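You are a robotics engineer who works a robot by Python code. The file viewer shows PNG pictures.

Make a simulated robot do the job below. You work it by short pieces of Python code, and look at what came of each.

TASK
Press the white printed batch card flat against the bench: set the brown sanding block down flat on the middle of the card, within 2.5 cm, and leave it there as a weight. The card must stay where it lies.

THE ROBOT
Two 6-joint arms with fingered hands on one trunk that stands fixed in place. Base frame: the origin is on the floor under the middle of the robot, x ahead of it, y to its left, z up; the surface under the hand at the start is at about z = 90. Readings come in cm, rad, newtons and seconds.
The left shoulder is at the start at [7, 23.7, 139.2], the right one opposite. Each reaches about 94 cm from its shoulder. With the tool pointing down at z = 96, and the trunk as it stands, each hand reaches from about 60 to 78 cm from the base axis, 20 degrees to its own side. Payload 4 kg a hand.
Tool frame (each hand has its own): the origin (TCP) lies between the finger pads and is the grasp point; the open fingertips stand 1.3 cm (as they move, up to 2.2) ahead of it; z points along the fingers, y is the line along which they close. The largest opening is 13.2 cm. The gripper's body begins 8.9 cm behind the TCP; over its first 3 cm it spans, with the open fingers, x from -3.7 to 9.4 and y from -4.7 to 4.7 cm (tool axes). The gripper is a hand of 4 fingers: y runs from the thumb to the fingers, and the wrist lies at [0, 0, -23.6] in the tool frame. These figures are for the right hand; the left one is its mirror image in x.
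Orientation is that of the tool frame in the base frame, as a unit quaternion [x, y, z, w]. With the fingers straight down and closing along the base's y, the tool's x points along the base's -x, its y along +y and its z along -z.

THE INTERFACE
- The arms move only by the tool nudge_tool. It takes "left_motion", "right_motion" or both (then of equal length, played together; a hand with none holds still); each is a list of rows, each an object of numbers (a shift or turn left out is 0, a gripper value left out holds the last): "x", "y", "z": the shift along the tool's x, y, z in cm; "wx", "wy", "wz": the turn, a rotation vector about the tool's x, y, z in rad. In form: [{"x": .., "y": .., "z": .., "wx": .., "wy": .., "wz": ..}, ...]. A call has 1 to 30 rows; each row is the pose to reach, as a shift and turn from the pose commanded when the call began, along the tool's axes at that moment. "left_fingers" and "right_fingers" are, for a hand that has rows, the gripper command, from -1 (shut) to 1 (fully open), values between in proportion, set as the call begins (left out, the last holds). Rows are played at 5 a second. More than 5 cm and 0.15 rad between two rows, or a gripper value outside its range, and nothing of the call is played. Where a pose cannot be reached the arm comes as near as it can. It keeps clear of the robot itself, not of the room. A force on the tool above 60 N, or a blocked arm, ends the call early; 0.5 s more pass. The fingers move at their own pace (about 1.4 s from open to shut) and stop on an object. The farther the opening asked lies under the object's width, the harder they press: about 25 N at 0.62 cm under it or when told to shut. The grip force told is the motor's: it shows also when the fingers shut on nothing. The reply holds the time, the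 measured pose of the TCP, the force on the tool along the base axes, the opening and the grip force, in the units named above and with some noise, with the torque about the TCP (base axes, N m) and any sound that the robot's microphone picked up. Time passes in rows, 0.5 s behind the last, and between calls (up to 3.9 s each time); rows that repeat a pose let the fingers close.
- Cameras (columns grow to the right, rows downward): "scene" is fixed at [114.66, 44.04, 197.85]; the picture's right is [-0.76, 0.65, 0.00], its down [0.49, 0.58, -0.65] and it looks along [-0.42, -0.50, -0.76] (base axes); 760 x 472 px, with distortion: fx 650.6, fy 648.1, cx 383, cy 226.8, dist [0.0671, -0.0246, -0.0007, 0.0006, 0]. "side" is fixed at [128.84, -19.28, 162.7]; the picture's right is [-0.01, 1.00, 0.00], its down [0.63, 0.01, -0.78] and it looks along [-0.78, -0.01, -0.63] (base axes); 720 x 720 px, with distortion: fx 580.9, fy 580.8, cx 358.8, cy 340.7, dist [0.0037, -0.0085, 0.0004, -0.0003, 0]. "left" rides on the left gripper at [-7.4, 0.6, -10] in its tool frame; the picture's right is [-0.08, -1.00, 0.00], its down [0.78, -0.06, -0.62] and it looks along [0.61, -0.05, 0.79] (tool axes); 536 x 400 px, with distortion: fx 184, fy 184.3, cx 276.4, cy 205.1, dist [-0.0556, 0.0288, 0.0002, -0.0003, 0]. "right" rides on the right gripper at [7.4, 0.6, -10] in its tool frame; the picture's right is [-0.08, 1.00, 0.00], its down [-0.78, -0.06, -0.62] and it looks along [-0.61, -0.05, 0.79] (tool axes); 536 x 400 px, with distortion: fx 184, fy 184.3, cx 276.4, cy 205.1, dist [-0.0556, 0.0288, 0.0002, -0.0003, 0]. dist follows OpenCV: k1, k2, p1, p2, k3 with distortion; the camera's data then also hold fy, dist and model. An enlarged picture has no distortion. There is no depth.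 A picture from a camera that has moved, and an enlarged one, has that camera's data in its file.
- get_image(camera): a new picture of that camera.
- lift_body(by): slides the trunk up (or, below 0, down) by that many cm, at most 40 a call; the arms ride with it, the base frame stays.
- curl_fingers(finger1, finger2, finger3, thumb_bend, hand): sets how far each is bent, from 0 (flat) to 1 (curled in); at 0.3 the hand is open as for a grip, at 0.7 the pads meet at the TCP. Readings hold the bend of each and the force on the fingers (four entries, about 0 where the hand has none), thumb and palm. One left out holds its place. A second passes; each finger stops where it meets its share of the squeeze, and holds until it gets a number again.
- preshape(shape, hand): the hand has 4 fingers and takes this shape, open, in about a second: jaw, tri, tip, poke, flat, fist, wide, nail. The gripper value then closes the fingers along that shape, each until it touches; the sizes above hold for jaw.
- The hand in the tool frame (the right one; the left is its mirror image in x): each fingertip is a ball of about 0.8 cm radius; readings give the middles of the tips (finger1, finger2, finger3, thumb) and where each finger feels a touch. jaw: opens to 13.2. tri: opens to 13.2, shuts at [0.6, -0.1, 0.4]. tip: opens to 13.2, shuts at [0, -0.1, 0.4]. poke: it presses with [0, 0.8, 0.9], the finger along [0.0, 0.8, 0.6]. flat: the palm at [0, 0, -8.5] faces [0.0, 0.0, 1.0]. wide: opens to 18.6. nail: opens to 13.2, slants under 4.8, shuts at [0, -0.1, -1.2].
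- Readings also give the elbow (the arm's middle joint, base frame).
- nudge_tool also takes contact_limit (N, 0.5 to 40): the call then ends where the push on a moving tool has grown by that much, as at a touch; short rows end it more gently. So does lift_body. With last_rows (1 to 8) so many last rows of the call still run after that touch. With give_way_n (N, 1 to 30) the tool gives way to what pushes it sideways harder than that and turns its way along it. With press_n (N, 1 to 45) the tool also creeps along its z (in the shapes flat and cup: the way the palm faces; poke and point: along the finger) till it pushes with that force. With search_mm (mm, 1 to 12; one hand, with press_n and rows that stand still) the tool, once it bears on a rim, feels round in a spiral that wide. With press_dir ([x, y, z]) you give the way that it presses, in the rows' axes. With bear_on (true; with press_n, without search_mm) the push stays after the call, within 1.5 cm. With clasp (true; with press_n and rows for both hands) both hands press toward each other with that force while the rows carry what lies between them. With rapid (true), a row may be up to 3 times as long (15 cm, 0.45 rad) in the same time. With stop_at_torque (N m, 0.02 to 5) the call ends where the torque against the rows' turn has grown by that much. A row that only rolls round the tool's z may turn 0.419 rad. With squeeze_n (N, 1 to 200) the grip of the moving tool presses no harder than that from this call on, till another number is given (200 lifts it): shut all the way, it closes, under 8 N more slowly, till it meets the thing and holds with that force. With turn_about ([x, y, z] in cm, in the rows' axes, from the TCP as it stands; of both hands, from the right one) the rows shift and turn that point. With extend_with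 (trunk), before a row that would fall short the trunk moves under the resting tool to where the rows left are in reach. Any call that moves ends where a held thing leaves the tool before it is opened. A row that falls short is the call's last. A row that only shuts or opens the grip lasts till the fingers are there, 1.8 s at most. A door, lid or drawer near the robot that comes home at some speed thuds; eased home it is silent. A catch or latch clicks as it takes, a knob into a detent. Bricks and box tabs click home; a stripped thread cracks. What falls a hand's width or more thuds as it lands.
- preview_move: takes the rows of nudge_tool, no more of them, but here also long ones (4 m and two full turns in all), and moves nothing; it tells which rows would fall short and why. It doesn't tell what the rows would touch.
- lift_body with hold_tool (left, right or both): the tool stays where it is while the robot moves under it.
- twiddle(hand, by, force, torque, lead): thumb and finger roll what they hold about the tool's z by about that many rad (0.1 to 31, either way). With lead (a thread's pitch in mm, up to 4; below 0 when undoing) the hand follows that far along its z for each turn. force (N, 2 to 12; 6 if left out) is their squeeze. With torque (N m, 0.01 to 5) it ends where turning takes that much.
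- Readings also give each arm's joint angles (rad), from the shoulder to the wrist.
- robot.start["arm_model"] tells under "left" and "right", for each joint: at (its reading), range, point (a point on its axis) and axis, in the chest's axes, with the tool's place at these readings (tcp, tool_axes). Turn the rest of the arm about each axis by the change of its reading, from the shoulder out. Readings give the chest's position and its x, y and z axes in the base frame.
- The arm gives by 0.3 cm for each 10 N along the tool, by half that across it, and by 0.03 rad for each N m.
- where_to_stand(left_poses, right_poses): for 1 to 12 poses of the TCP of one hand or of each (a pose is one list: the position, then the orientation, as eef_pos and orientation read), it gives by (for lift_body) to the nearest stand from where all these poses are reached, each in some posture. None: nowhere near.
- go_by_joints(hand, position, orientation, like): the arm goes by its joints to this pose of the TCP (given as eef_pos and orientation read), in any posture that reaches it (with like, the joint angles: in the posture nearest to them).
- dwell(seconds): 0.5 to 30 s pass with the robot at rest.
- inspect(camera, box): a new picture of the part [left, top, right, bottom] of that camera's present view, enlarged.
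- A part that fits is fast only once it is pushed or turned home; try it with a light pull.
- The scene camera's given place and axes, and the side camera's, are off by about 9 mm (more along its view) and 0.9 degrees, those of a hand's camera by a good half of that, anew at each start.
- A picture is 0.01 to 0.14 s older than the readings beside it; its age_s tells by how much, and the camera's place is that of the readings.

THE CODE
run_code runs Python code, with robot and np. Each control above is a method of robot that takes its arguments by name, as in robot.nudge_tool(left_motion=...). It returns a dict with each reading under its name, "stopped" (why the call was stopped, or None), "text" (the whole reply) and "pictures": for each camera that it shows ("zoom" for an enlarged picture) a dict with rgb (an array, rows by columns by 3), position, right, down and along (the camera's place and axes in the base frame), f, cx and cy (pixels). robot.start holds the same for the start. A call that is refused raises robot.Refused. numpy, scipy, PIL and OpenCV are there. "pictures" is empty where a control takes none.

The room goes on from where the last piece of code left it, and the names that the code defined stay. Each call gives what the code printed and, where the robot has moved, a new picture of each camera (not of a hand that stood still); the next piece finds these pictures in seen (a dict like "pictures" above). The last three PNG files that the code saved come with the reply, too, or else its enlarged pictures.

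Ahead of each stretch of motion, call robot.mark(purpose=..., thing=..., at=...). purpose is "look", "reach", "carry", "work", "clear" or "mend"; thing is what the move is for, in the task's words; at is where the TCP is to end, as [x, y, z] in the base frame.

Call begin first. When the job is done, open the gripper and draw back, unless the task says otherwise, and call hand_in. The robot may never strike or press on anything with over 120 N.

Request:
begin()

```text
The code runs in /workdir/runs/start0.
t: 0.0
left_eef_pos: [69.92, 23.65, 97.92]
left_orientation: [0.0, 1.0, -0.001, 0.0]
left_contact_force: [-1.2, 0.1, -0.1]
left_wrist_torque: [-0.01, 0.04, -0.03]
left_width: 13.19
left_grip_force: 0.1
left_shape: jaw
left_bend: [0.3, 0.3, 0.3, 0.3]
left_finger forces: [0.0, 0.0, 0.0, 0.0, 0.0, 0.0]
left_fingertips: [[-2.31, 7.39, 0.6], [0.02, 7.4, 0.51], [2.33, 7.39, 0.43], [-0.06, -7.56, 0.43]]
left_joint angles: [0.841, 0.0, 0.0, 0.935, 0.0, -1.775, 1.571]
left_elbow: [35.88, 23.66, 117.86]
right_eef_pos: [44.73, -52.81, 112.2]
right_orientation: [0.0, 1.0, -0.001, 0.0]
right_contact_force: [-0.4, 0.0, 0.5]
right_wrist_torque: [0.0, -0.02, -0.05]
right_width: 13.2
right_grip_force: 0.0
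right_shape: jaw
right_bend: [0.3, 0.3, 0.3, 0.3]
right_finger forces: [0.1, 0.0, 0.1, 0.0, 0.1, 0.1]
right_fingertips: [[2.19, 7.49, 0.57], [-0.01, 7.39, 0.54], [-2.25, 7.41, 0.48], [0.1, -7.5, 0.3]]
right_joint angles: [-0.311, 1.848, 0.0, 1.827, 1.759, -1.199, -1.306]
right_elbow: [12.9, -58.33, 147.86]
trunk travel left (down, up): [-87.5, 6.5]
chest position: [-0.04, 0.05, 139.25]
chest axes: [[1.0, -0.0003, -0.0003], [0.0003, 1.0, 0.0001], [0.0003, -0.0001, 1.0]]
at 0 s; pictures: scene, right, left, side
```

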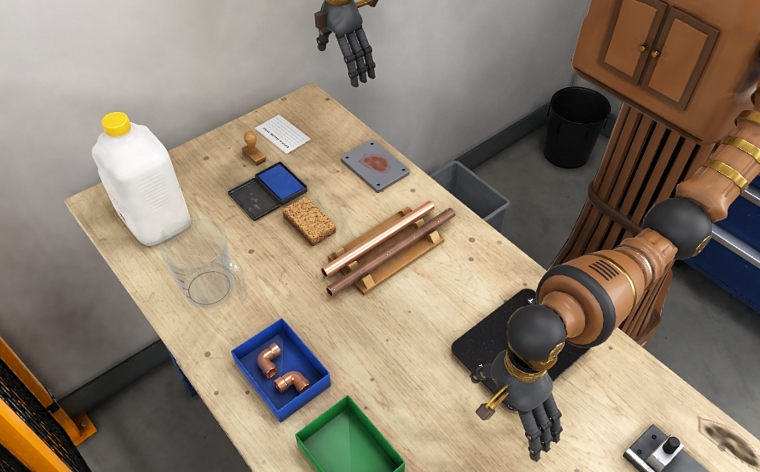

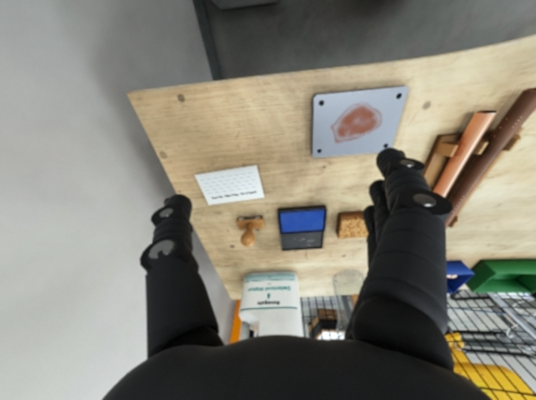

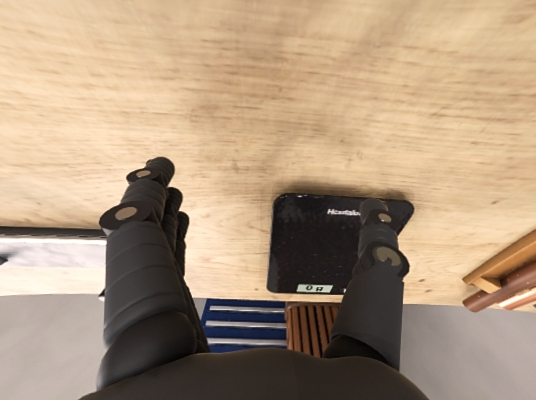

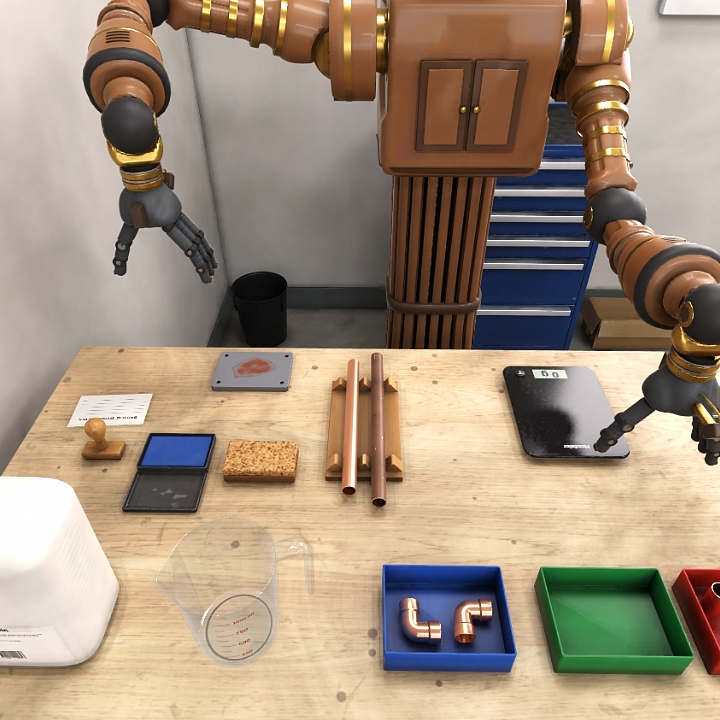

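```python
import numpy as np, cv2
from PIL import Image
S=robot.start
print(S.keys())
for k,p in S['pictures'].items():
    print(k,{a:b for a,b in p.items() if a!='rgb'})
Z={}
for n,(c,b) in {'side_block':('side',[205,410,315,520]),'side_card':('side',[55,365,175,485]),'scene_block':('scene',[265,180,355,260])}.items():
    r=robot.inspect(camera=c,box=b)
    Z[n]=r['pictures']['zoom']
    print(n,{a:b for a,b in Z[n].items() if a!='rgb'},Z[n]['rgb'].shape)
    Image.fromarray(Z[n]['rgb']).save(n+'.png')
print(S['arm_model'])
```

```text
dict_keys(['stopped', 'text', 't', 'left_eef_pos', 'left_orientation', 'left_contact_force', 'left_wrist_torque', 'left_width', 'left_grip_force', 'left_shape', 'left_bend', 'left_finger forces', 'left_fingertips', 'left_joint angles', 'left_elbow', 'right_eef_pos', 'right_orientation', 'right_contact_force', 'right_wrist_torque', 'right_width', 'right_grip_force', 'right_shape', 'right_bend', 'right_finger forces', 'right_fingertips', 'right_joint angles', 'right_elbow', 'trunk travel left (down, up)', 'chest position', 'chest axes', 'pictures', 'arm_model'])
scene {'position': array([114.66,  44.04, 197.85]), 'right': array([-0.7631,  0.6463,  0.    ]), 'down': array([ 0.4904,  0.5789, -0.6515]), 'along': array([-0.4211, -0.4971, -0.7587]), 'f': 650.6, 'cx': 383.0, 'cy': 226.8, 'fy': 648.1, 'dist': array([ 0.0671, -0.0246, -0.0007,  0.0006,  0.    ]), 'model': 'radial', 'age_s': 0.119}
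right {'position': array([ 37.44, -52.24, 122.1 ]), 'right': array([ 7.74e-02,  9.97e-01, -8.00e-04]), 'down': array([ 0.7848, -0.0605,  0.6168]), 'along': array([ 0.6149, -0.0483, -0.7871]), 'f': 184.0, 'cx': 276.4, 'cy': 205.1, 'fy': 184.3, 'dist': array([-0.0556,  0.0288,  0.0002, -0.0003,  0.    ]), 'model': 'radial', 'age_s': 0.02}
left {'position': array([ 77.25,  24.24, 107.82]), 'right': array([ 7.68e-02, -9.97e-01,  1.00e-04]), 'down': array([-0.7845, -0.0603,  0.6172]), 'along': array([-0.6154, -0.0475, -0.7868]), 'f': 184.0, 'cx': 276.4, 'cy': 205.1, 'fy': 184.3, 'dist': array([-0.0556,  0.0288,  0.0002, -0.0003,  0.    ]), 'model': 'radial', 'age_s': 0.027}
side {'position': array([128.84, -19.28, 162.7 ]), 'right': array([-0.0147,  0.9999,  0.    ]), 'down': array([ 0.6262,  0.0092, -0.7796]), 'along': array([-0.7795, -0.0114, -0.6263]), 'f': 580.9, 'cx': 358.8, 'cy': 340.7, 'fy': 580.8, 'dist': array([ 0.0037, -0.0085,  0.0004, -0.0003,  0.    ]), 'model': 'radial', 'age_s': 0.083}
side_block {'position': array([128.84, -19.28, 162.7 ]), 'right': array([-0.0147,  0.9999,  0.    ]), 'down': array([ 0.6262,  0.0092, -0.7796]), 'along': array([-0.7795, -0.0114, -0.6263]), 'f': 3804.2, 'cx': 1006.4, 'cy': -453.8, 'age_s': 0.083} (720, 720, 3)
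side_card {'position': array([128.84, -19.28, 162.7 ]), 'right': array([-0.0147,  0.9999,  0.    ]), 'down': array([ 0.6262,  0.0092, -0.7796]), 'along': array([-0.7795, -0.0114, -0.6263]), 'f': 3487.2, 'cx': 1822.2, 'cy': -145.7, 'age_s': 0.083} (720, 720, 3)
scene_block {'position': array([114.66,  44.04, 197.85]), 'right': array([-0.7631,  0.6463,  0.    ]), 'down': array([ 0.4904,  0.5789, -0.6515]), 'along': array([-0.4211, -0.4971, -0.7587]), 'f': 3829.7, 'cx': 808.9, 'cy': 276.1, 'age_s': 0.119} (473, 760, 3)
{'left': {'at': [0.84073, -0.00017, 0.0, 0.93462, -0.00035, -1.77517, 1.57062], 'range': [[-1.15192, 2.96706], [-0.40143, 2.56563], [0.0, 0.0], [0.03491, 2.51327], [-2.86234, 2.86234], [-2.00713, 2.00713], [-3.00197, 3.00197]], 'point': [[6.95, 16.39, 0.03], [6.95, 23.68, 0.03], [14.97, 23.68, -7.14], [35.75, 23.67, -21.54], [47.09, 23.67, -22.38], [69.83, 23.67, -17.65], [69.84, 23.67, -23.15]], 'axis': [[0.0, -1.0, 0.0001], [0.6667, 0.0001, 0.7453], [0.0, 0.0, 0.0], [-0.0001, -1.0, 0.0002], [-0.9791, 0.0001, -0.2034], [0.0, -1.0, -0.0002], [-0.0004, -0.0002, 1.0]], 'slides': [False, False, False, False, False, False, False], 'tcp': [69.84, 23.68, -41.29], 'tool_axes': [[-1.0, 0.0002, -0.0004], [0.0002, 1.0, 0.0002], [0.0004, 0.0002, -1.0]]}, 'right': {'at': [-0.31102, 1.849, 0.0, 1.82771, 1.75929, -1.19974, -1.30551], 'range': [[-1.15192, 2.96706], [-0.40143, 2.56563], [0.0, 0.0], [0.03491, 2.51327], [-2.86234, 2.86234], [-2.00713, 2.00713], [-3.00197, 3.00197]], 'point': [[6.95, -16.37, 0.03], [6.95, -23.66, 0.03], [7.86, -34.0, 2.84], [12.94, -58.12, 8.45], [23.78, -58.36, 5.04], [44.68, -52.68, -3.38], [44.68, -52.69, -8.88]], 'axis': [[0.0, -1.0, 0.0001], [-0.9521, 0.0, 0.3057], [0.0, 0.0, 0.0], [0.294, 0.2747, 0.9155], [0.8995, 0.2443, -0.3622], [0.2623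, -0.965, 0.0006], [0.0006, -0.0004, -1.0]], 'slides': [False, False, False, False, False, False, False], 'tcp': [44.69, -52.69, -27.01], 'tool_axes': [[-1.0, -0.0001, -0.0006], [-0.0001, 1.0, -0.0004], [0.0006, -0.0004, -1.0]]}}
at 0 s; pictures: side_block.png, side_card.png, scene_block.png
```

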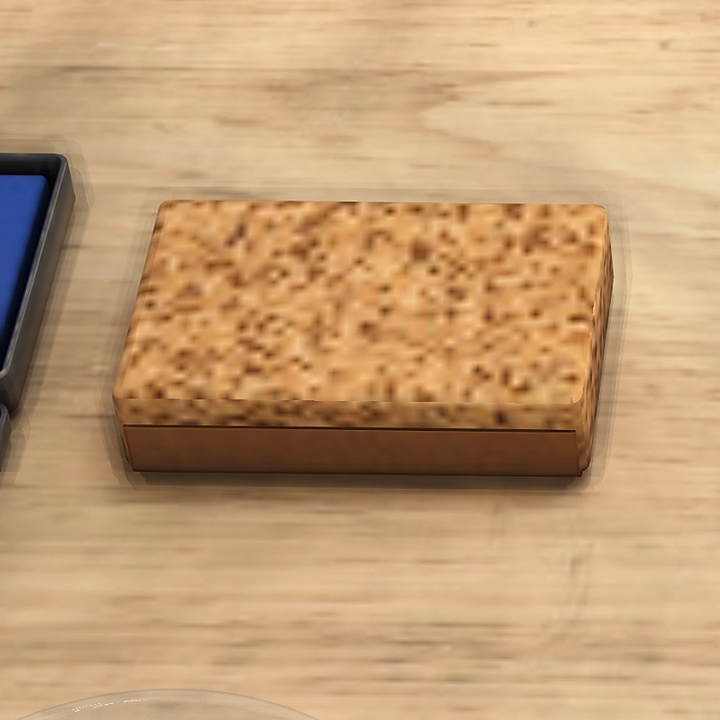

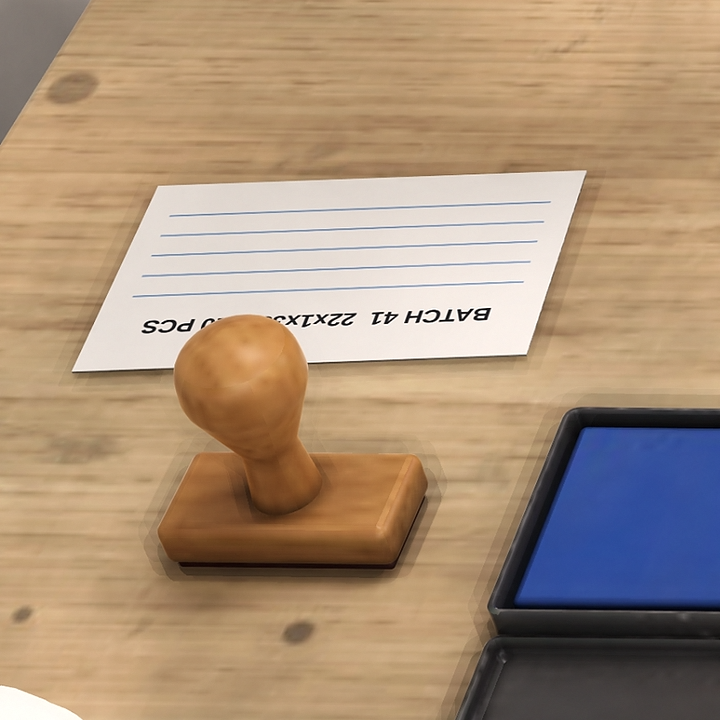

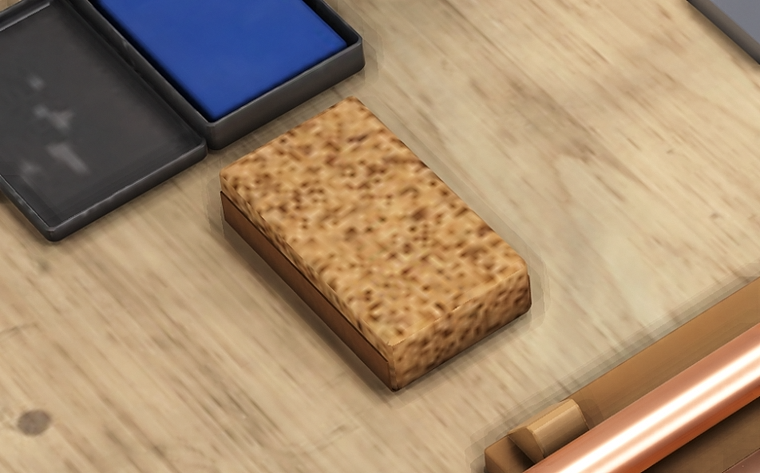

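```python
for n,(c,b) in {'scene_card':('scene',[230,100,330,175]),'right_card':('right',[180,150,290,260]),'right_block':('right',[290,170,400,260])}.items():
    r=robot.inspect(camera=c,box=b)
    Z[n]=r['pictures']['zoom']
    print(n,{a:b for a,b in Z[n].items() if a!='rgb'},Z[n]['rgb'].shape)
    Image.fromarray(Z[n]['rgb']).save(n+'.png')
```

```text
scene_card {'position': array([114.66,  44.04, 197.85]), 'right': array([-0.7631,  0.6463,  0.    ]), 'down': array([ 0.4904,  0.5789, -0.6515]), 'along': array([-0.4211, -0.4971, -0.7587]), 'f': 4092.7, 'cx': 1025.5, 'cy': 798.1, 'age_s': 0.119} (473, 760, 3)
right_card {'position': array([ 37.44, -52.24, 122.1 ]), 'right': array([ 7.74e-02,  9.97e-01, -8.00e-04]), 'down': array([ 0.7848, -0.0605,  0.6168]), 'along': array([ 0.6149, -0.0483, -0.7871]), 'f': 651.8, 'cx': 417.5, 'cy': 198.1, 'age_s': 0.02} (396, 536, 3)
right_block {'position': array([ 37.44, -52.24, 122.1 ]), 'right': array([ 7.74e-02,  9.97e-01, -8.00e-04]), 'down': array([ 0.7848, -0.0605,  0.6168]), 'along': array([ 0.6149, -0.0483, -0.7871]), 'f': 792.0, 'cx': -33.8, 'cy': 154.2, 'age_s': 0.02} (396, 536, 3)
at 0 s; pictures: scene_card.png, right_card.png, right_block.png
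```

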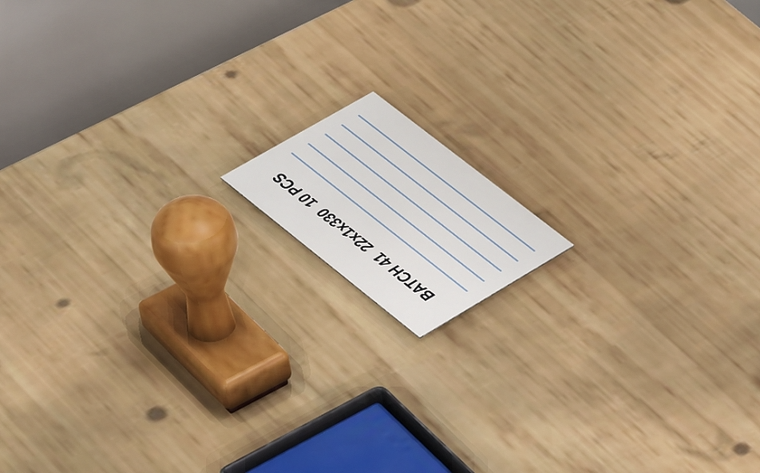

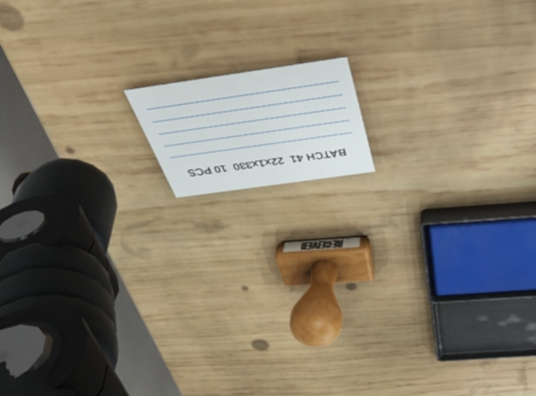

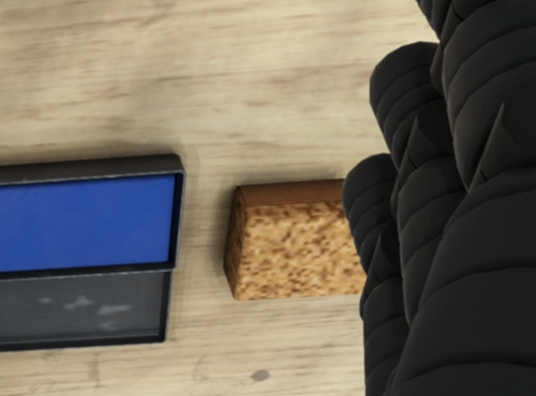

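```python
def ray(p,u,v):
    if 'dist' in p and p.get('dist') is not None:
        K=np.array([[p['f'],0,p['cx']],[0,p.get('fy',p['f']),p['cy']],[0,0,1]])
        x,y=cv2.undistortPoints(np.array([[[u,v]]],float),K,np.array(p['dist']))[0,0]
    else:
        x=(u-p['cx'])/p['f'];y=(v-p['cy'])/p.get('fy',p['f'])
    d=x*np.array(p['right'])+y*np.array(p['down'])+np.array(p['along'])
    return np.array(p['position'],float),d/np.linalg.norm(d)
def onz(p,u,v,z):
    o,d=ray(p,u,v);return o+d*(z-o[2])/d[2]
def tri(obs):
    A=np.zeros((3,3));b=np.zeros(3);R=[]
    for p,u,v in obs:
        o,d=ray(p,u,v);M=np.eye(3)-np.outer(d,d);A+=M;b+=M@o;R.append((o,M))
    X=np.linalg.solve(A,b)
    return X.round(2),[round(float(np.linalg.norm(M@(X-o))),2) for o,M in R]
np.set_printoptions(suppress=True,precision=2)
card={'side_card':[(158,186),(587,170),(527,355),(72,372)],'scene_card':[(373,92),(574,244),(420,337),(220,177)],'right_card':[(124,90),(347,57),(374,171),(176,197)]}
for i in range(4):
    print(tri([(Z[k],*card[k][i]) for k in card]),[onz(Z[k],*card[k][i],90) for k in card])
for k in card:
    print(k,np.mean([onz(Z[k],*c,90) for c in card[k]],0))
blk={'side_block':[(161,200),(607,205),(583,403),(112,399)],'scene_block':[(353,95),(530,264),(393,349),(218,173)]}
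for i in range(4):
    print(tri([(Z[k],*blk[k][i]) for k in blk]),[onz(Z[k],*blk[k][i],92.5) for k in blk])
print('bottom',tri([(Z['side_block'],585,476),(Z['scene_block'],397,391)]),onz(Z['side_block'],585,476,90),onz(Z['scene_block'],397,391,90))
print('right',onz(Z['right_block'],246,206,92.5),onz(Z['right_block'],235,300,92.5),onz(Z['right_block'],236,185,90))
print(tri([(Z['right_block'],246,206),(Z['side_block'],161,200),(Z['scene_block'],353,95)]))
print(tri([(Z['right_block'],235,300),(Z['side_block'],112,399),(Z['scene_block'],218,173)]))
print('knob',tri([(Z['side_card'],241,378),(Z['scene_card'],194,236),(Z['right_card'],316,321)]))
print('stamp base',[onz(Z['side_card'],*c,91.5) for c in [(197,453),(420,455),(385,535),(160,530)]])
sd=S['pictures']['side'];sc=S['pictures']['scene']
print('pad',[onz(sd,*c,91) for c in [(150,433),(215,434),(197,511),(122,510)]])
print('rack',[onz(sd,*c,90) for c in [(333,385),(325,480),(402,481)]], tri([(sd,349,491),(sc,324,272)]), tri([(sd,353,361),(sc,432,204)]))
print('jug cap',onz(sc,116,122,114), 'jug base',onz(sc,150,245,90),onz(sc,191,225,90))
print('cup',onz(sd,238,628,90),onz(sc,208,286,90))
```

```text
(array([ 53.2 , -70.11,  90.7 ]), [1.66, 2.0, 0.63]) [array([ 54.85, -69.9 ,  90.  ]), array([ 50.57, -72.77,  90.  ]), array([ 53.68, -69.83,  90.  ])]
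(array([ 52.25, -57.61,  90.7 ]), [1.71, 1.86, 0.5]) [array([ 53.98, -57.33,  90.  ]), array([ 49.79, -59.99,  90.  ]), array([ 52.67, -57.23,  90.  ])]
(array([ 59.75, -57.13,  90.67]), [1.72, 1.86, 0.54]) [array([ 61.47, -56.85,  90.  ]), array([ 57.46, -59.5 ,  90.  ]), array([ 60.23, -56.68,  90.  ])]
(array([ 60.72, -69.58,  90.76]), [1.68, 2.01, 0.67]) [array([ 62.3 , -69.43,  90.  ]), array([ 58.21, -72.36,  90.  ]), array([ 61.27, -69.25,  90.  ])]
side_card [ 58.15 -63.38  90.  ]
scene_card [ 54.01 -66.16  90.  ]
right_card [ 56.96 -63.25  90.  ]
(array([ 64.66, -41.94,  91.86]), [1.59, 1.59]) [array([ 67.1, -40.7,  92.5]), array([ 63.5, -43. ,  92.5])]
(array([ 64.91, -30.77,  92.18]), [1.6, 1.6]) [array([ 67.1 , -29.86,  92.5 ]), array([ 63.55, -31.98,  92.5 ])]
(array([ 71.14, -30.7 ,  92.34]), [1.59, 1.59]) [array([ 73.09, -29.84,  92.5 ]), array([ 69.73, -31.96,  92.5 ])]
(array([ 70.89, -41.89,  91.97]), [1.61, 1.61]) [array([ 73.13, -40.7 ,  92.5 ]), array([ 69.66, -43.01,  92.5 ])]
bottom (array([ 71.17, -30.84,  89.77]), [1.66, 1.66]) [ 73.23 -29.95  90.  ] [ 69.72 -32.07  90.  ]
right [ 64.92 -40.35  92.5 ] [ 71.95 -39.99  92.5 ] [ 65.69 -40.09  90.  ]
(array([ 65.06, -41.11,  92.68]), [0.75, 1.66, 1.66])
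(array([ 71.46, -40.9 ,  93.11]), [0.7, 1.69, 1.68])
knob (array([ 66.16, -61.14,  96.57]), [1.7, 1.93, 0.68])
stamp base [array([ 66.54, -63.85,  91.5 ]), array([ 66.52, -57.84,  91.5 ]), array([ 69.28, -57.85,  91.5 ]), array([ 69.2 , -63.81,  91.5 ])]
pad [array([ 64.33, -54.56,  91.  ]), array([ 64.4 , -43.83,  91.  ]), array([ 79.18, -43.35,  91.  ]), array([ 79.16, -54.23,  91.  ])]
rack [array([ 51.33, -25.12,  90.  ]), array([ 72.65, -25.3 ,  90.  ]), array([ 72.66, -13.46,  90.  ])] (array([ 74.6 , -22.2 ,  92.49]), [1.67, 1.67]) (array([ 44.67, -22.26,  91.77]), [1.44, 1.44])
jug cap [ 90.35 -65.07 114.  ] jug base [ 95.76 -54.61  90.  ] [ 86.4  -54.05  90.  ]
cup [ 95.27 -34.7   90.  ] [ 91.96 -37.38  90.  ]
at 0 s; pictures: none, as the robot has not moved
```

```python
for n,(c,b) in {'side_rh':('side',[100,175,225,300]),'scene_rh':('scene',[295,10,405,95]),'scene_lh':('scene',[480,380,600,470])}.items():
    r=robot.inspect(camera=c,box=b)
    Z[n]=r['pictures']['zoom']
    Image.fromarray(Z[n]['rgb']).save(n+'.png')
from scipy.spatial.transform import Rotation as Rot
def proj(p,X):
    d=np.array(X)-p['position']
    x=d@p['right']/(d@p['along']);y=d@p['down']/(d@p['along'])
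    if p.get('dist') is not None:
        k1,k2,p1,p2,k3=p['dist'];r2=x*x+y*y;g=1+k1*r2+k2*r2*r2
        x,y=x*g+2*p1*x*y+p2*(r2+2*x*x),y*g+p1*(r2+2*y*y)+2*p2*x*y
    return np.array([p['cx']+p['f']*x,p['cy']+p.get('fy',p['f'])*y])
tips={}
for h in ['left','right']:
    tips[h]=Rot.from_quat(S[h+'_orientation']).apply(S[h+'_fingertips'])+S[h+'_eef_pos']
    print(h,tips[h])
for n,h in [('side_rh','right'),('scene_rh','right'),('scene_lh','left')]:
    print(n,[proj(Z[n],t) for t in tips[h]])
```

```text
left [[72.23 31.04 97.31]
 [69.9  31.05 97.4 ]
 [67.59 31.04 97.48]
 [69.98 16.09 97.51]]
right [[ 42.54 -45.32 111.62]
 [ 44.74 -45.42 111.65]
 [ 46.98 -45.4  111.71]
 [ 44.63 -60.31 111.92]]
side_rh [array([657.8 , 468.73]), array([638.53, 506.41]), array([622.27, 545.34]), array([130.5 , 492.59])]
scene_rh [array([493.91, 406.92]), array([447.71, 427.99]), array([402.03, 450.62]), array([215.58, 246.07])]
scene_lh [array([378.08, 464.6 ]), array([431.09, 412.86]), array([482.13, 362.1 ]), array([65.8 , 57.04])]
at 0 s; pictures: side_rh.png, scene_rh.png, scene_lh.png
```

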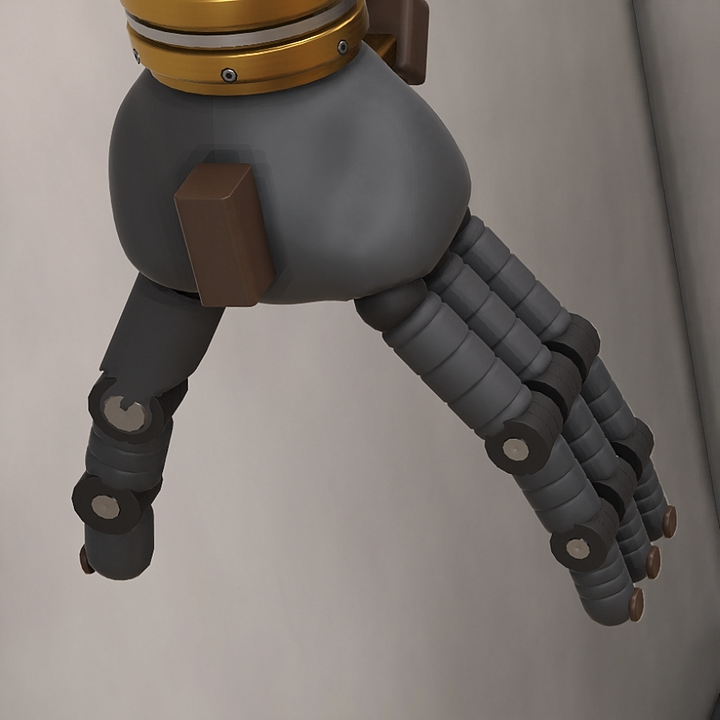

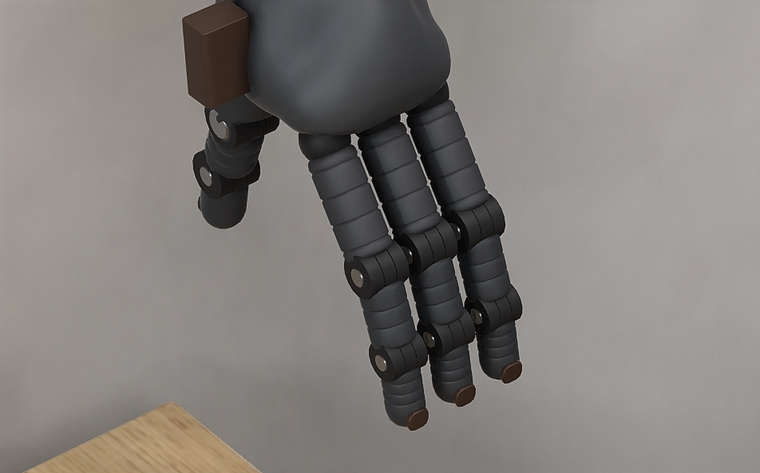

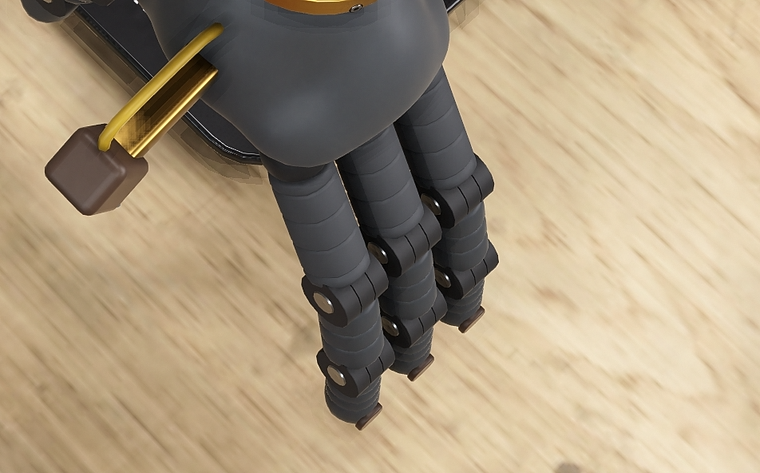

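```python
from scipy.optimize import least_squares
r=robot.inspect(camera='side',box=[580,370,720,490]);Z['side_lh']=r['pictures']['zoom'];Image.fromarray(Z['side_lh']['rgb']).save('side_lh.png')
print([proj(Z['side_lh'],t) for t in tips['left']])
r=robot.inspect(camera='side',box=[200,325,320,410]);Z['side_pl']=r['pictures']['zoom'];Image.fromarray(Z['side_pl']['rgb']).save('side_pl.png')
r=robot.inspect(camera='scene',box=[320,125,430,205]);Z['scene_pl']=r['pictures']['zoom'];Image.fromarray(Z['scene_pl']['rgb']).save('scene_pl.png')
```

```text
[array([669.68, 466.31]), array([634.38, 401.91]), array([599.99, 340.81]), array([116.45, 395.69])]
at 0 s; pictures: side_lh.png, side_pl.png, scene_pl.png
```

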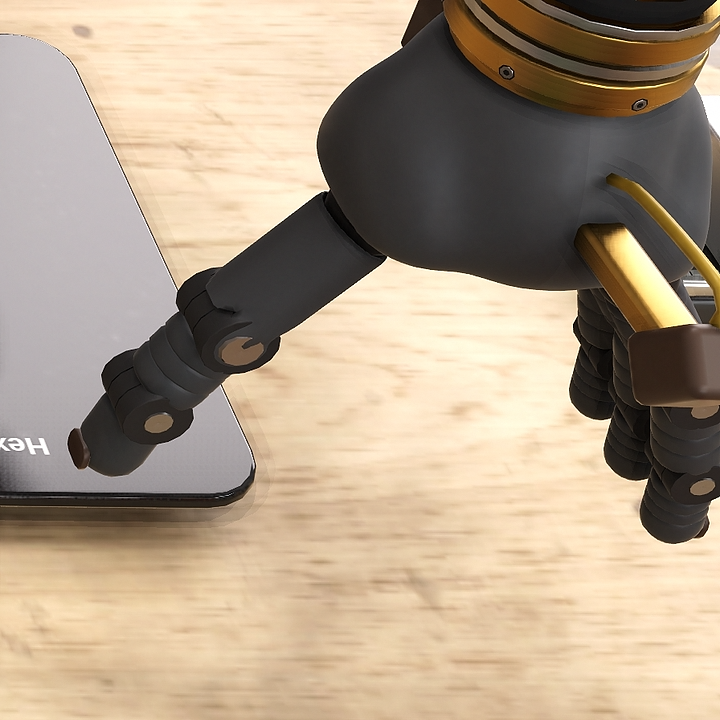

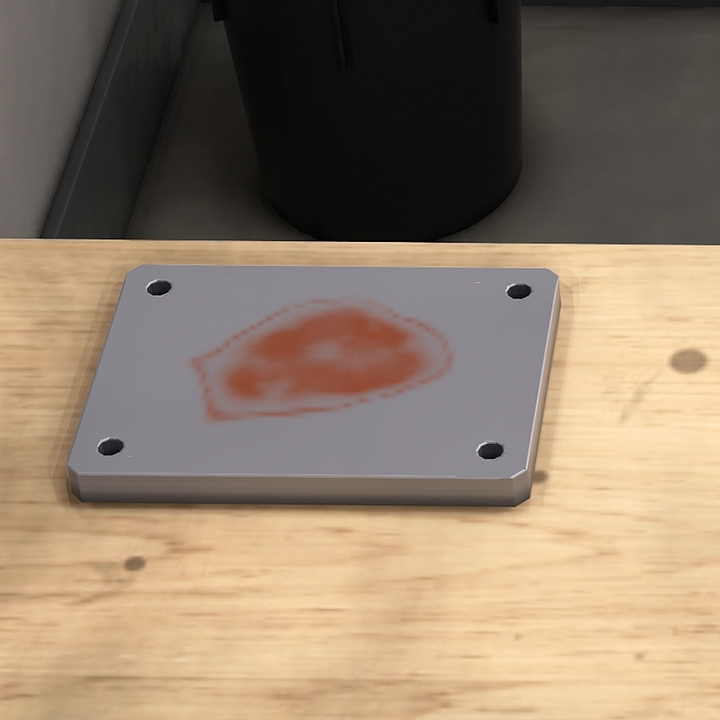

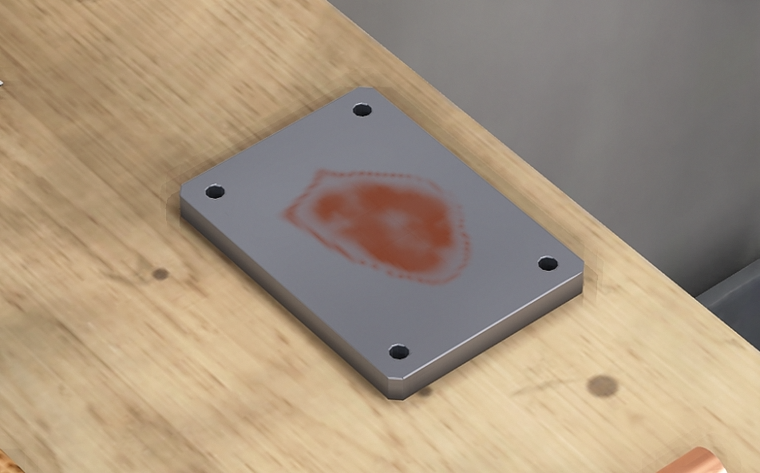

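```python
r=robot.inspect(camera='right',box=[295,70,425,175]);Z['right_pl']=r['pictures']['zoom'];Image.fromarray(Z['right_pl']['rgb']).save('right_pl.png')
```

```text
at 0 s; pictures: right_pl.png
```

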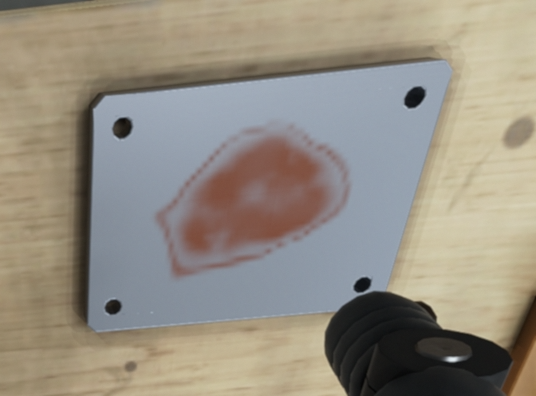

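```python
obs=[] # (cam, pic, name, u, v, sigma_px)
def add(n,name,u,v,s=2): obs.append((n.split('_')[0],Z[n],name,u,v,s))
for k in card:
    for i,c in enumerate(card[k]): add(k,f'card{i}',*c)
for k in blk:
    for i,c in enumerate(blk[k]): add(k,f'blk{i}',*c,4)
add('right_block','blk0',246,206,4);add('right_block','blk3',235,300,4)
add('side_block','blkb',585,476,4);add('scene_block','blkb',397,391,4)
for n,cs in {'side_pl':[(159,288),(518,291),(490,451),(110,447),(688,361),(135,564)],'scene_pl':[(362,110),(548,264),(399,352),(215,191),(603,386),(161,274)],'right_pl':[(122,128),(415,97),(362,285),(113,307),(519,132),(130,367)]}.items():
    for i,c in enumerate(cs): add(n,f'pl{i}' if i<4 else f'knot{i}',*c)
add('side_card','knot0',298,632);add('scene_card','knot0',156,414);add('right_card','knot0',260,345)
add('side_card','knot1',22,614);add('scene_card','knot1',63,303);add('right_card','knot1',245,288)
add('side_card','knob',241,378,4);add('scene_card','knob',194,236,4);add('right_card','knob',316,321,4)
known={f'r{i}':tips['right'][i] for i in range(4)};known.update({f'l{i}':tips['left'][i] for i in range(4)})
for i,c in enumerate([(651,517),(632,558),(606,600),(118,551)]): add('side_rh',f'r{i}',*c,6)
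for i,c in enumerate([(499,360),(453,385),(405,407),(224,206)]): add('scene_rh',f'r{i}',*c,6)
for i,c in enumerate([(352,398),(407,351),(459,303)]): add('scene_lh',f'l{i}',*c,6)
for i,c in enumerate([(671,514),(633,451),(597,392),(115,446)]): add('side_lh',f'l{i}',*c,6)
def corr(p,d):
    q=dict(p);R=Rot.from_rotvec(d[3:])
    q['position']=p['position']+d[:3]
    for a in ['right','down','along']: q[a]=R.apply(p[a])
    return q
def fit(obs,cams):
    names=sorted({o[2] for o in obs}-set(known))
    X0=[]
    for n in names:
        ob=[(o[1],o[3],o[4]) for o in obs if o[2]==n]
        X0.append(tri(ob)[0] if len(ob)>1 else onz(*ob[0],90))
    nc=len(cams)
    def un(x):
        D={c:x[6*i:6*i+6] for i,c in enumerate(cams)}
        P=dict(known);P.update({n:x[6*nc+1+3*i:6*nc+4+3*i] for i,n in enumerate(names)})
        return D,x[6*nc],P
    def res(x):
        D,zt,P=un(x);r=[]
        for c,p,n,u,v,s in obs: r+=list((proj(corr(p,D[c]),P[n])-[u,v])/s)
        for c in cams:
            k=1 if c in('side','scene') else .55
            r+=list(D[c][:3]/(.8*k))+list(D[c][3:]/(.013*k))
        r.append((zt-90)/.7)
        for n in names:
            if n.startswith(('knot','card','blkb')): r.append((P[n][2]-zt)/.06)
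        return np.array(r)
    s=least_squares(res,np.r_[np.zeros(6*nc),90,np.ravel(X0)],loss='soft_l1')
    return (*un(s.x),s)
D,zt,P,s=fit(obs,['side','scene','right'])
print({k:(v[:3],np.degrees(v[3:])) for k,v in D.items()},zt,s.cost,np.abs(s.fun).max())
for n in P: print(n,P[n])
print('card',np.mean([P[f'card{i}'] for i in range(4)],0),'blk',np.mean([P[f'blk{i}'] for i in range(4)],0))
sdc=corr(sd,D['side']);scc=corr(sc,D['scene'])
print('stamp base',[onz(corr(Z['side_card'],D['side']),*c,zt+1.5) for c in [(197,453),(420,455),(385,535),(160,530)]])
print('pad',[onz(sdc,*c,zt+1) for c in [(150,433),(215,434),(197,511),(122,510)]])
print('rack',[onz(sdc,*c,zt) for c in [(333,385),(325,480),(402,481)]], tri([(sdc,349,491),(scc,324,272)]), tri([(sdc,353,361),(scc,432,204)]))
print('jug base',onz(scc,150,245,zt),onz(scc,191,225,zt))
print('cup',onz(sdc,238,628,zt),onz(scc,208,286,zt))
```

```text
{'side': (array([-0.54, -0.14,  0.25]), array([ 0.13,  0.59, -0.15])), 'scene': (array([0.63, 1.17, 0.35]), array([ 0.46, -0.14,  0.35])), 'right': (array([-0.57, -0.03,  0.37]), array([ 0.15,  0.29, -1.04]))} 90.13187909206667 85.08775845985542 45.71190889561953
r0 [ 42.54 -45.32 111.62]
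r1 [ 44.74 -45.42 111.65]
r2 [ 46.98 -45.4  111.71]
r3 [ 44.63 -60.31 111.92]
l0 [72.23 31.04 97.31]
l1 [69.9  31.05 97.4 ]
l2 [67.59 31.04 97.48]
l3 [69.98 16.09 97.51]
blk0 [ 65.01 -40.8   92.45]
blk1 [ 65.25 -29.78  92.76]
blk2 [ 71.36 -29.76  92.76]
blk3 [ 71.41 -40.67  92.78]
blkb [ 71.36 -29.9   90.13]
card0 [ 52.69 -70.18  90.15]
card1 [ 51.83 -57.51  90.18]
card2 [ 59.42 -57.03  90.15]
card3 [ 60.27 -69.7   90.15]
knob [ 65.91 -61.15  96.1 ]
knot0 [ 69.4  -60.01  90.14]
knot1 [ 68.86 -67.52  90.1 ]
knot4 [ 44.13 -28.7   90.1 ]
knot5 [ 53.6  -44.52  90.1 ]
pl0 [ 42.14 -45.84  91.22]
pl1 [ 42.15 -34.25  91.25]
pl2 [ 49.77 -34.28  91.25]
pl3 [ 49.73 -45.88  91.24]
card [ 56.05 -63.6   90.16] blk [ 68.26 -35.25  92.69]
stamp base [array([ 64.56, -64.08,  91.63]), array([ 64.55, -58.01,  91.63]), array([ 67.36, -58.02,  91.63]), array([ 67.27, -64.03,  91.63])]
pad [array([ 62.32, -54.71,  91.13]), array([ 62.4 , -43.88,  91.13]), array([ 77.43, -43.39,  91.13]), array([ 77.4 , -54.34,  91.13])]
rack [array([ 49.05, -24.96,  90.13]), array([ 70.81, -25.18,  90.13]), array([ 70.84, -13.23,  90.13])] (array([ 74.58, -21.38,  92.58]), [0.11, 0.11]) (array([ 45.2 , -21.28,  92.61]), [0.1, 0.1])
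jug base [ 97.37 -52.12  90.13] [ 88.06 -51.6   90.13]
cup [ 93.74 -34.67  90.13] [ 93.46 -35.1   90.13]
at 0 s; pictures: none, as the robot has not moved
```

```python
for c,p,n,u,v,sg in obs:
    e=proj(corr(p,D[c]),P[n])-[u,v]
    if np.abs(e).max()>1.5*sg: print(c,n,e)
print({a:b for a,b in Z['right_pl'].items() if a!='rgb'})
print({a:b for a,b in Z['scene_pl'].items() if a!='rgb'})
```

```text
right knot0 [ 91.42 -56.44]
{'position': array([ 37.44, -52.24, 122.1 ]), 'right': array([ 0.08,  1.  , -0.  ]), 'down': array([ 0.78, -0.06,  0.62]), 'along': array([ 0.61, -0.05, -0.79]), 'f': 670.9, 'cx': -44.8, 'cy': 505.4, 'age_s': 0.02}
{'position': array([114.66,  44.04, 197.85]), 'right': array([-0.76,  0.65,  0.  ]), 'down': array([ 0.49,  0.58, -0.65]), 'along': array([-0.42, -0.5 , -0.76]), 'f': 3837.7, 'cx': 427.0, 'cy': 601.6, 'age_s': 0.119}
at 0 s; pictures: none, as the robot has not moved
```

```python
obs=[o if not(o[0]=='right' and o[2]=='knot0') else (o[0],o[1],o[2],351,287,2) for o in obs]
D,zt,P,s=fit(obs,['side','scene','right'])
print(zt,s.cost,np.abs(s.fun).max())
C=np.mean([P[f'card{i}'] for i in range(4)],0);B=np.mean([P[f'blk{i}'] for i in range(4)],0)
print('card',C,'blk',B,P['knob']);print([P[f'blk{i}'] for i in range(4)])
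R0=Rot.from_quat([0,1,0,0])
def Ryaw(deg): return Rot.from_euler('z',deg,degrees=True)*R0
def rows_from(p0,Rc,poses):
    out=[]
    for p,R in poses:
        d=Rc.inv().apply(np.array(p)-p0);w=(Rc.inv()*R).as_rotvec()
        out.append(dict(zip(['x','y','z','wx','wy','wz'],map(float,np.r_[d,w]))))
    return out
p0=np.array(S['right_eef_pos']);Rc=Rot.from_quat(S['right_orientation'])
for yaw in (90,-90):
    poses=[([68.3,-35.25,101],Ryaw(yaw)),([68.3,-35.25,92.8],Ryaw(yaw)),([68.3,-35.25,101],Ryaw(yaw)),([56,-63.6,101],Ryaw(yaw+4)),([56,-63.6,92.8],Ryaw(yaw+4)),([54,-61,108],Ryaw(yaw+4))]
    print(yaw,robot.preview_move(right_motion=rows_from(p0,Rc,poses))['text'])
    print(robot.where_to_stand(right_poses=[list(map(float,p))+list(map(float,R.as_quat())) for p,R in poses])['text'])
```

```text
90.12203021396824 12.77292881148729 2.6311328400850855
card [ 56.05 -63.63  90.15] blk [ 68.27 -35.25  92.71] [ 65.92 -61.16  96.11]
[array([ 65.03, -40.79,  92.48]), array([ 65.26, -29.78,  92.76]), array([ 71.37, -29.75,  92.77]), array([ 71.44, -40.66,  92.82])]
90 right hand would fall short: row 1, 2, 3, 4, 5, 6 (row 1: joint 2 at its end (1 is at the shoulder); short by 17.2 cm and 0.855 rad; another posture of the arm reaches the last pose; with extend_with the robot looks for a place from which the rows are in reach)
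right fingertips at the last pose, as now bent (base frame): [[46.8, -63.7, 107.5], [46.6, -61.4, 107.5], [46.5, -59.1, 107.5], [61.5, -60.4, 107.6]]
by: None
-90 right hand would fall short: row 1, 2, 3, 4, 5, 6 (row 1: joint 2 at its end (1 is at the shoulder); short by 17.2 cm and 0.855 rad; another posture of the arm reaches the last pose; with extend_with the robot looks for a place from which the rows are in reach)
right fingertips at the last pose, as now bent (base frame): [[61.2, -58.1, 107.5], [61.4, -60.4, 107.5], [61.5, -62.7, 107.5], [46.5, -61.4, 107.6]]
by: None
at 0 s; pictures: scene, side
```

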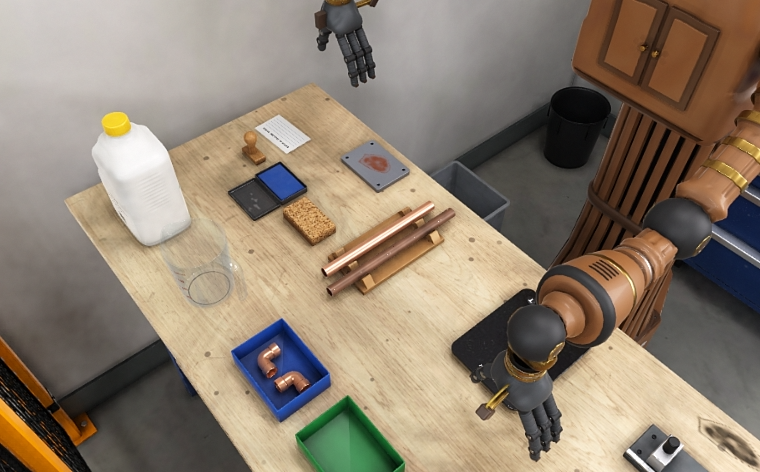

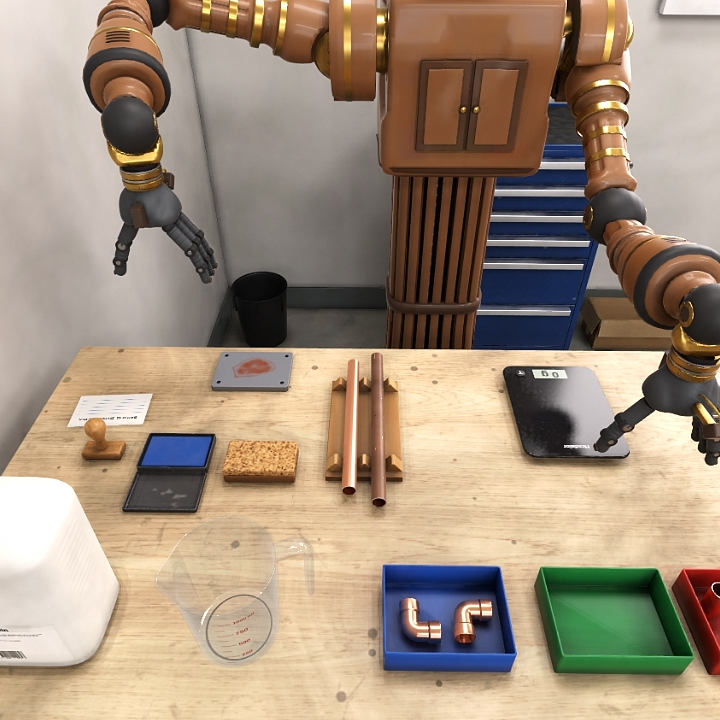

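```python
AM=S['arm_model']['right'];chest=np.array(S['chest position'])
q0=np.array(AM['at']);lo=np.array([r[0] for r in AM['range']]);hi=np.array([r[1] for r in AM['range']])
idx=[0,1,3,4,5,6]
def fk(q,dz=0,pts=False):
    R=np.eye(3);t=np.zeros(3);J=[]
    for i in range(7):
        a=np.array(AM['axis'][i]);p=np.array(AM['point'][i])
        J.append(R@p+t+chest+[0,0,dz])
        if i==2: continue
        Ri=Rot.from_rotvec(a/np.linalg.norm(a)*(q[i]-q0[i])).as_matrix()
        t=t+R@(p-Ri@p);R=R@Ri
    pos=R@np.array(AM['tcp'])+t+chest+[0,0,dz];Rt=R@np.array(AM['tool_axes']).T
    return (pos,Rt,J) if pts else (pos,Rt)
def ik(p,R,qi,dz=0):
    def f(x):
        q=np.zeros(7);q[idx]=x;a,b=fk(q,dz)
        return np.r_[a-p,30*Rot.from_matrix(b@R.as_matrix().T).as_rotvec()]
    s=least_squares(f,np.clip(np.array(qi)[idx],lo[idx]+1e-3,hi[idx]-1e-3),bounds=(lo[idx],hi[idx]),max_nfev=60)
    q=np.zeros(7);q[idx]=s.x;return q,np.linalg.norm(s.fun)
rng=np.random.default_rng(0)
def allik(p,R,dz=0,n=25):
    out=[]
    for _ in range(n):
        q,e=ik(np.array(p,float),R,rng.uniform(lo,hi),dz)
        if e<.05 and not any(np.abs(q-o).max()<.05 for o in out): out.append(q)
    return out
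print(q0,fk(q0)[0])
for nm,p in [('blk',[68.3,-35.25,92.8]),('blk up',[68.3,-35.25,101]),('card',[56,-63.6,92.8]),('card up',[56,-63.6,101])]:
    for yaw in (90,-90):
        print(nm,yaw)
        for q in allik(p,Ryaw(yaw)): print('   ',q,'elbow',fk(q,pts=True)[2][3])
```

```text
[-0.31  1.85  0.    1.83  1.76 -1.2  -1.31] [ 44.65 -52.64 112.24]
blk 90
blk -90
    [ 0.8   0.19  0.    0.84  0.13 -1.64 -0.13] elbow [ 34.33 -30.44 117.02]
blk up 90
blk up -90
    [ 0.83  0.21  0.    1.02  0.15 -1.86 -0.11] elbow [ 34.92 -31.01 117.94]
card 90
    [ 0.67  0.69  0.    0.76  0.52 -1.56  2.66] elbow [ 26.46 -46.46 119.53]
    [ 0.67  0.69  0.    0.76 -2.62  1.56 -0.48] elbow [ 26.44 -46.46 119.52]
card -90
    [ 0.67  0.69  0.    0.76 -2.62  1.56  2.66] elbow [ 26.42 -46.47 119.51]
    [ 0.67  0.69  0.    0.76  0.53 -1.56 -0.48] elbow [ 26.44 -46.47 119.52]
card up 90
    [ 0.67  0.76  0.    0.96 -2.56  1.76 -0.41] elbow [ 25.51 -48.32 120.91]
    [ 0.67  0.76  0.    0.96  0.58 -1.76  2.73] elbow [ 25.52 -48.32 120.91]
card up -90
    [ 0.67  0.76  0.    0.96  0.58 -1.76 -0.41] elbow [ 25.51 -48.33 120.91]
    [ 0.67  0.76  0.    0.96 -2.56  1.76  2.73] elbow [ 25.49 -48.33 120.9 ]
at 0 s; pictures: none, as the robot has not moved
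```

```python
qg,e=ik(np.array([68.3,-35.25,102]),Ryaw(-90),[.83,.21,0,1.02,.15,-1.86,-.11]);print(qg,e)
for t in np.linspace(0,1,11):
    p,R,J=fk(q0+(qg-q0)*t,pts=True)
    print(round(t,1),'tcp',p,'z',R[:,2],'wrist',J[5],'elbow',J[3])
print('jug cap',tri([(scc,116,122),(corr(S['pictures']['right'],D['right']),272,345)]))
print('bench corners',onz(scc,313,83,zt),onz(scc,66,200,zt),onz(sdc,81,347,zt))
print('wall foot', onz(sdc,205,345,0),onz(sdc,228,310,0),onz(corr(S['pictures']['right'],D['right']),222,78,0),onz(corr(S['pictures']['right'],D['right']),207,10,0),onz(scc,170,358,0))
```

```text
[ 0.84  0.21  0.    1.03  0.15 -1.88 -0.11] 2.944405188300059e-11
0.0 tcp [ 44.65 -52.64 112.24] z [ 0. -0. -1.] wrist [ 44.64 -52.63 135.87] elbow [ 12.9  -58.07 147.7 ]
0.1 tcp [ 46.53 -57.01 112.19] z [ 0.1  -0.03 -0.99] wrist [ 44.24 -56.28 135.7 ] elbow [ 10.78 -59.22 142.68]
0.2 tcp [ 47.99 -60.55 111.23] z [ 0.17 -0.06 -0.98] wrist [ 44.08 -59.17 134.49] elbow [  9.89 -59.41 137.26]
0.3 tcp [ 49.35 -62.89 109.37] z [ 0.2  -0.08 -0.98] wrist [ 44.51 -61.06 132.43] elbow [ 10.3  -58.64 131.8 ]
0.4 tcp [ 50.95 -63.71 106.84] z [ 0.22 -0.08 -0.97] wrist [ 45.79 -61.75 129.82] elbow [ 11.97 -56.93 126.68]
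0.5 tcp [ 53.04 -62.83 104.03] z [ 0.21 -0.08 -0.97] wrist [ 48.05 -61.05 127.06] elbow [ 14.75 -54.32 122.27]
0.6 tcp [ 55.7  -60.16 101.43] z [ 0.19 -0.05 -0.98] wrist [ 51.28 -58.87 124.61] elbow [ 18.41 -50.9  118.85]
0.7 tcp [ 58.84 -55.8   99.56] z [ 0.15 -0.03 -0.99] wrist [ 55.31 -55.14 122.92] elbow [ 22.64 -46.74 116.66]
0.8 tcp [ 62.23 -49.96  98.86] z [ 0.1  -0.   -0.99] wrist [ 59.81 -49.89 122.37] elbow [ 27.08 -41.96 115.81]
0.9 tcp [ 65.52 -42.98  99.64] z [ 0.05  0.01 -1.  ] wrist [ 64.32 -43.2  123.24] elbow [ 31.35 -36.69 116.35]
1.0 tcp [ 68.3  -35.25 102.  ] z [-0.  0. -1.] wrist [ 68.3  -35.24 125.63] elbow [ 35.07 -31.06 118.17]
jug cap (array([ 91.56, -60.72, 111.22]), [3.38, 3.38])
bench corners [ 38.46 -75.13  90.12] [105.46 -75.54  90.12] [ 38.58 -75.75  90.12]
wall foot [-74.68 -90.49   0.  ] [-102.    -85.33    0.  ] [ 39.75 -82.77   0.  ] [ 13.64 -82.43   0.  ] [100.   -84.17   0.  ]
at 0 s; pictures: none, as the robot has not moved
```

```python
T=np.array(S['right_fingertips'])
for g in ([68.3,-35.25,102],[68.3,-35.25,105],[68.3,-35.25,106],[68,-36,107]):
    qg,e=ik(np.array(g,float),Ryaw(-90),[.83,.21,0,1.02,.15,-1.86,-.11])
    m=[];zz=[]
    for t in np.linspace(0,1,41):
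        p,R=fk(q0+(qg-q0)*t);tp=(R@T.T).T+p
        m.append(np.linalg.norm(tp-P['knob'],axis=1).min()-2.7);zz.append(tp[:,2].min()-.8)
    print(g,qg,round(e,3),'knob clearance',round(min(m),1),'lowest',round(min(zz),1))
```

```text
[68.3, -35.25, 102] [ 0.84  0.21  0.    1.03  0.15 -1.88 -0.11] 0.0 knob clearance 3.5 lowest 97.0
[68.3, -35.25, 105] [ 0.87  0.21  0.    1.07  0.15 -1.95 -0.11] 0.0 knob clearance 5.0 lowest 99.0
[68.3, -35.25, 106] [ 0.88  0.21  0.    1.08  0.15 -1.97 -0.11] 0.0 knob clearance 5.5 lowest 99.7
[68, -36, 107] [ 0.88  0.23  0.    1.1   0.16 -1.99 -0.11] 0.0 knob clearance 6.2 lowest 100.6
at 0 s; pictures: none, as the robot has not moved
```

```python
g=[68.3,-35.25,105.5]
qg,e=ik(np.array(g,float),Ryaw(-90),[.83,.21,0,1.02,.15,-1.86,-.11])
robot.mark(purpose='reach',thing='brown sanding block',at=g)
r=robot.go_by_joints(hand='right',position=g,orientation=list(map(float,Ryaw(-90).as_quat())),like=list(map(float,qg)))
print(r['text']);last=r
```

```text
t: 5.1
left_eef_pos: [69.89, 23.7, 97.85]
left_orientation: [0.0, 1.0, -0.001, 0.0]
left_contact_force: [0.0, -0.1, 0.5]
left_wrist_torque: [-0.01, -0.03, 0.0]
left_width: 13.19
left_grip_force: 0.1
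left_shape: jaw
left_bend: [0.3, 0.3, 0.3, 0.3]
left_finger forces: [0.0, 0.1, 0.0, 0.1, 0.0, 0.0]
left_fingertips: [[-2.31, 7.39, 0.6], [0.02, 7.4, 0.51], [2.33, 7.39, 0.43], [-0.06, -7.56, 0.43]]
left_joint angles: [0.843, 0.0, 0.0, 0.932, 0.0, -1.777, 1.571]
left_elbow: [35.88, 23.66, 117.86]
right_eef_pos: [68.27, -35.2, 105.57]
right_orientation: [0.706, 0.708, 0.0, 0.001]
right_contact_force: [1.6, 0.1, 0.5]
right_wrist_torque: [0.04, -0.04, -0.01]
right_width: 13.2
right_grip_force: 0.1
right_shape: jaw
right_bend: [0.3, 0.3, 0.3, 0.3]
right_finger forces: [0.0, 0.1, 0.1, 0.0, 0.0, 0.0]
right_fingertips: [[2.19, 7.49, 0.57], [-0.01, 7.39, 0.54], [-2.25, 7.41, 0.48], [0.1, -7.5, 0.3]]
right_joint angles: [0.871, 0.213, 0.0, 1.084, 0.147, -1.96, -0.112]
right_elbow: [35.97, -31.02, 119.11]
trunk travel left (down, up): [-87.5, 6.5]
chest position: [-0.13, 0.05, 139.05]
chest axes: [[1.0, 0.0002, 0.0001], [-0.0002, 1.0, 0.0002], [-0.0001, -0.0002, 1.0]]
at 5 s; pictures: scene, right, side
```

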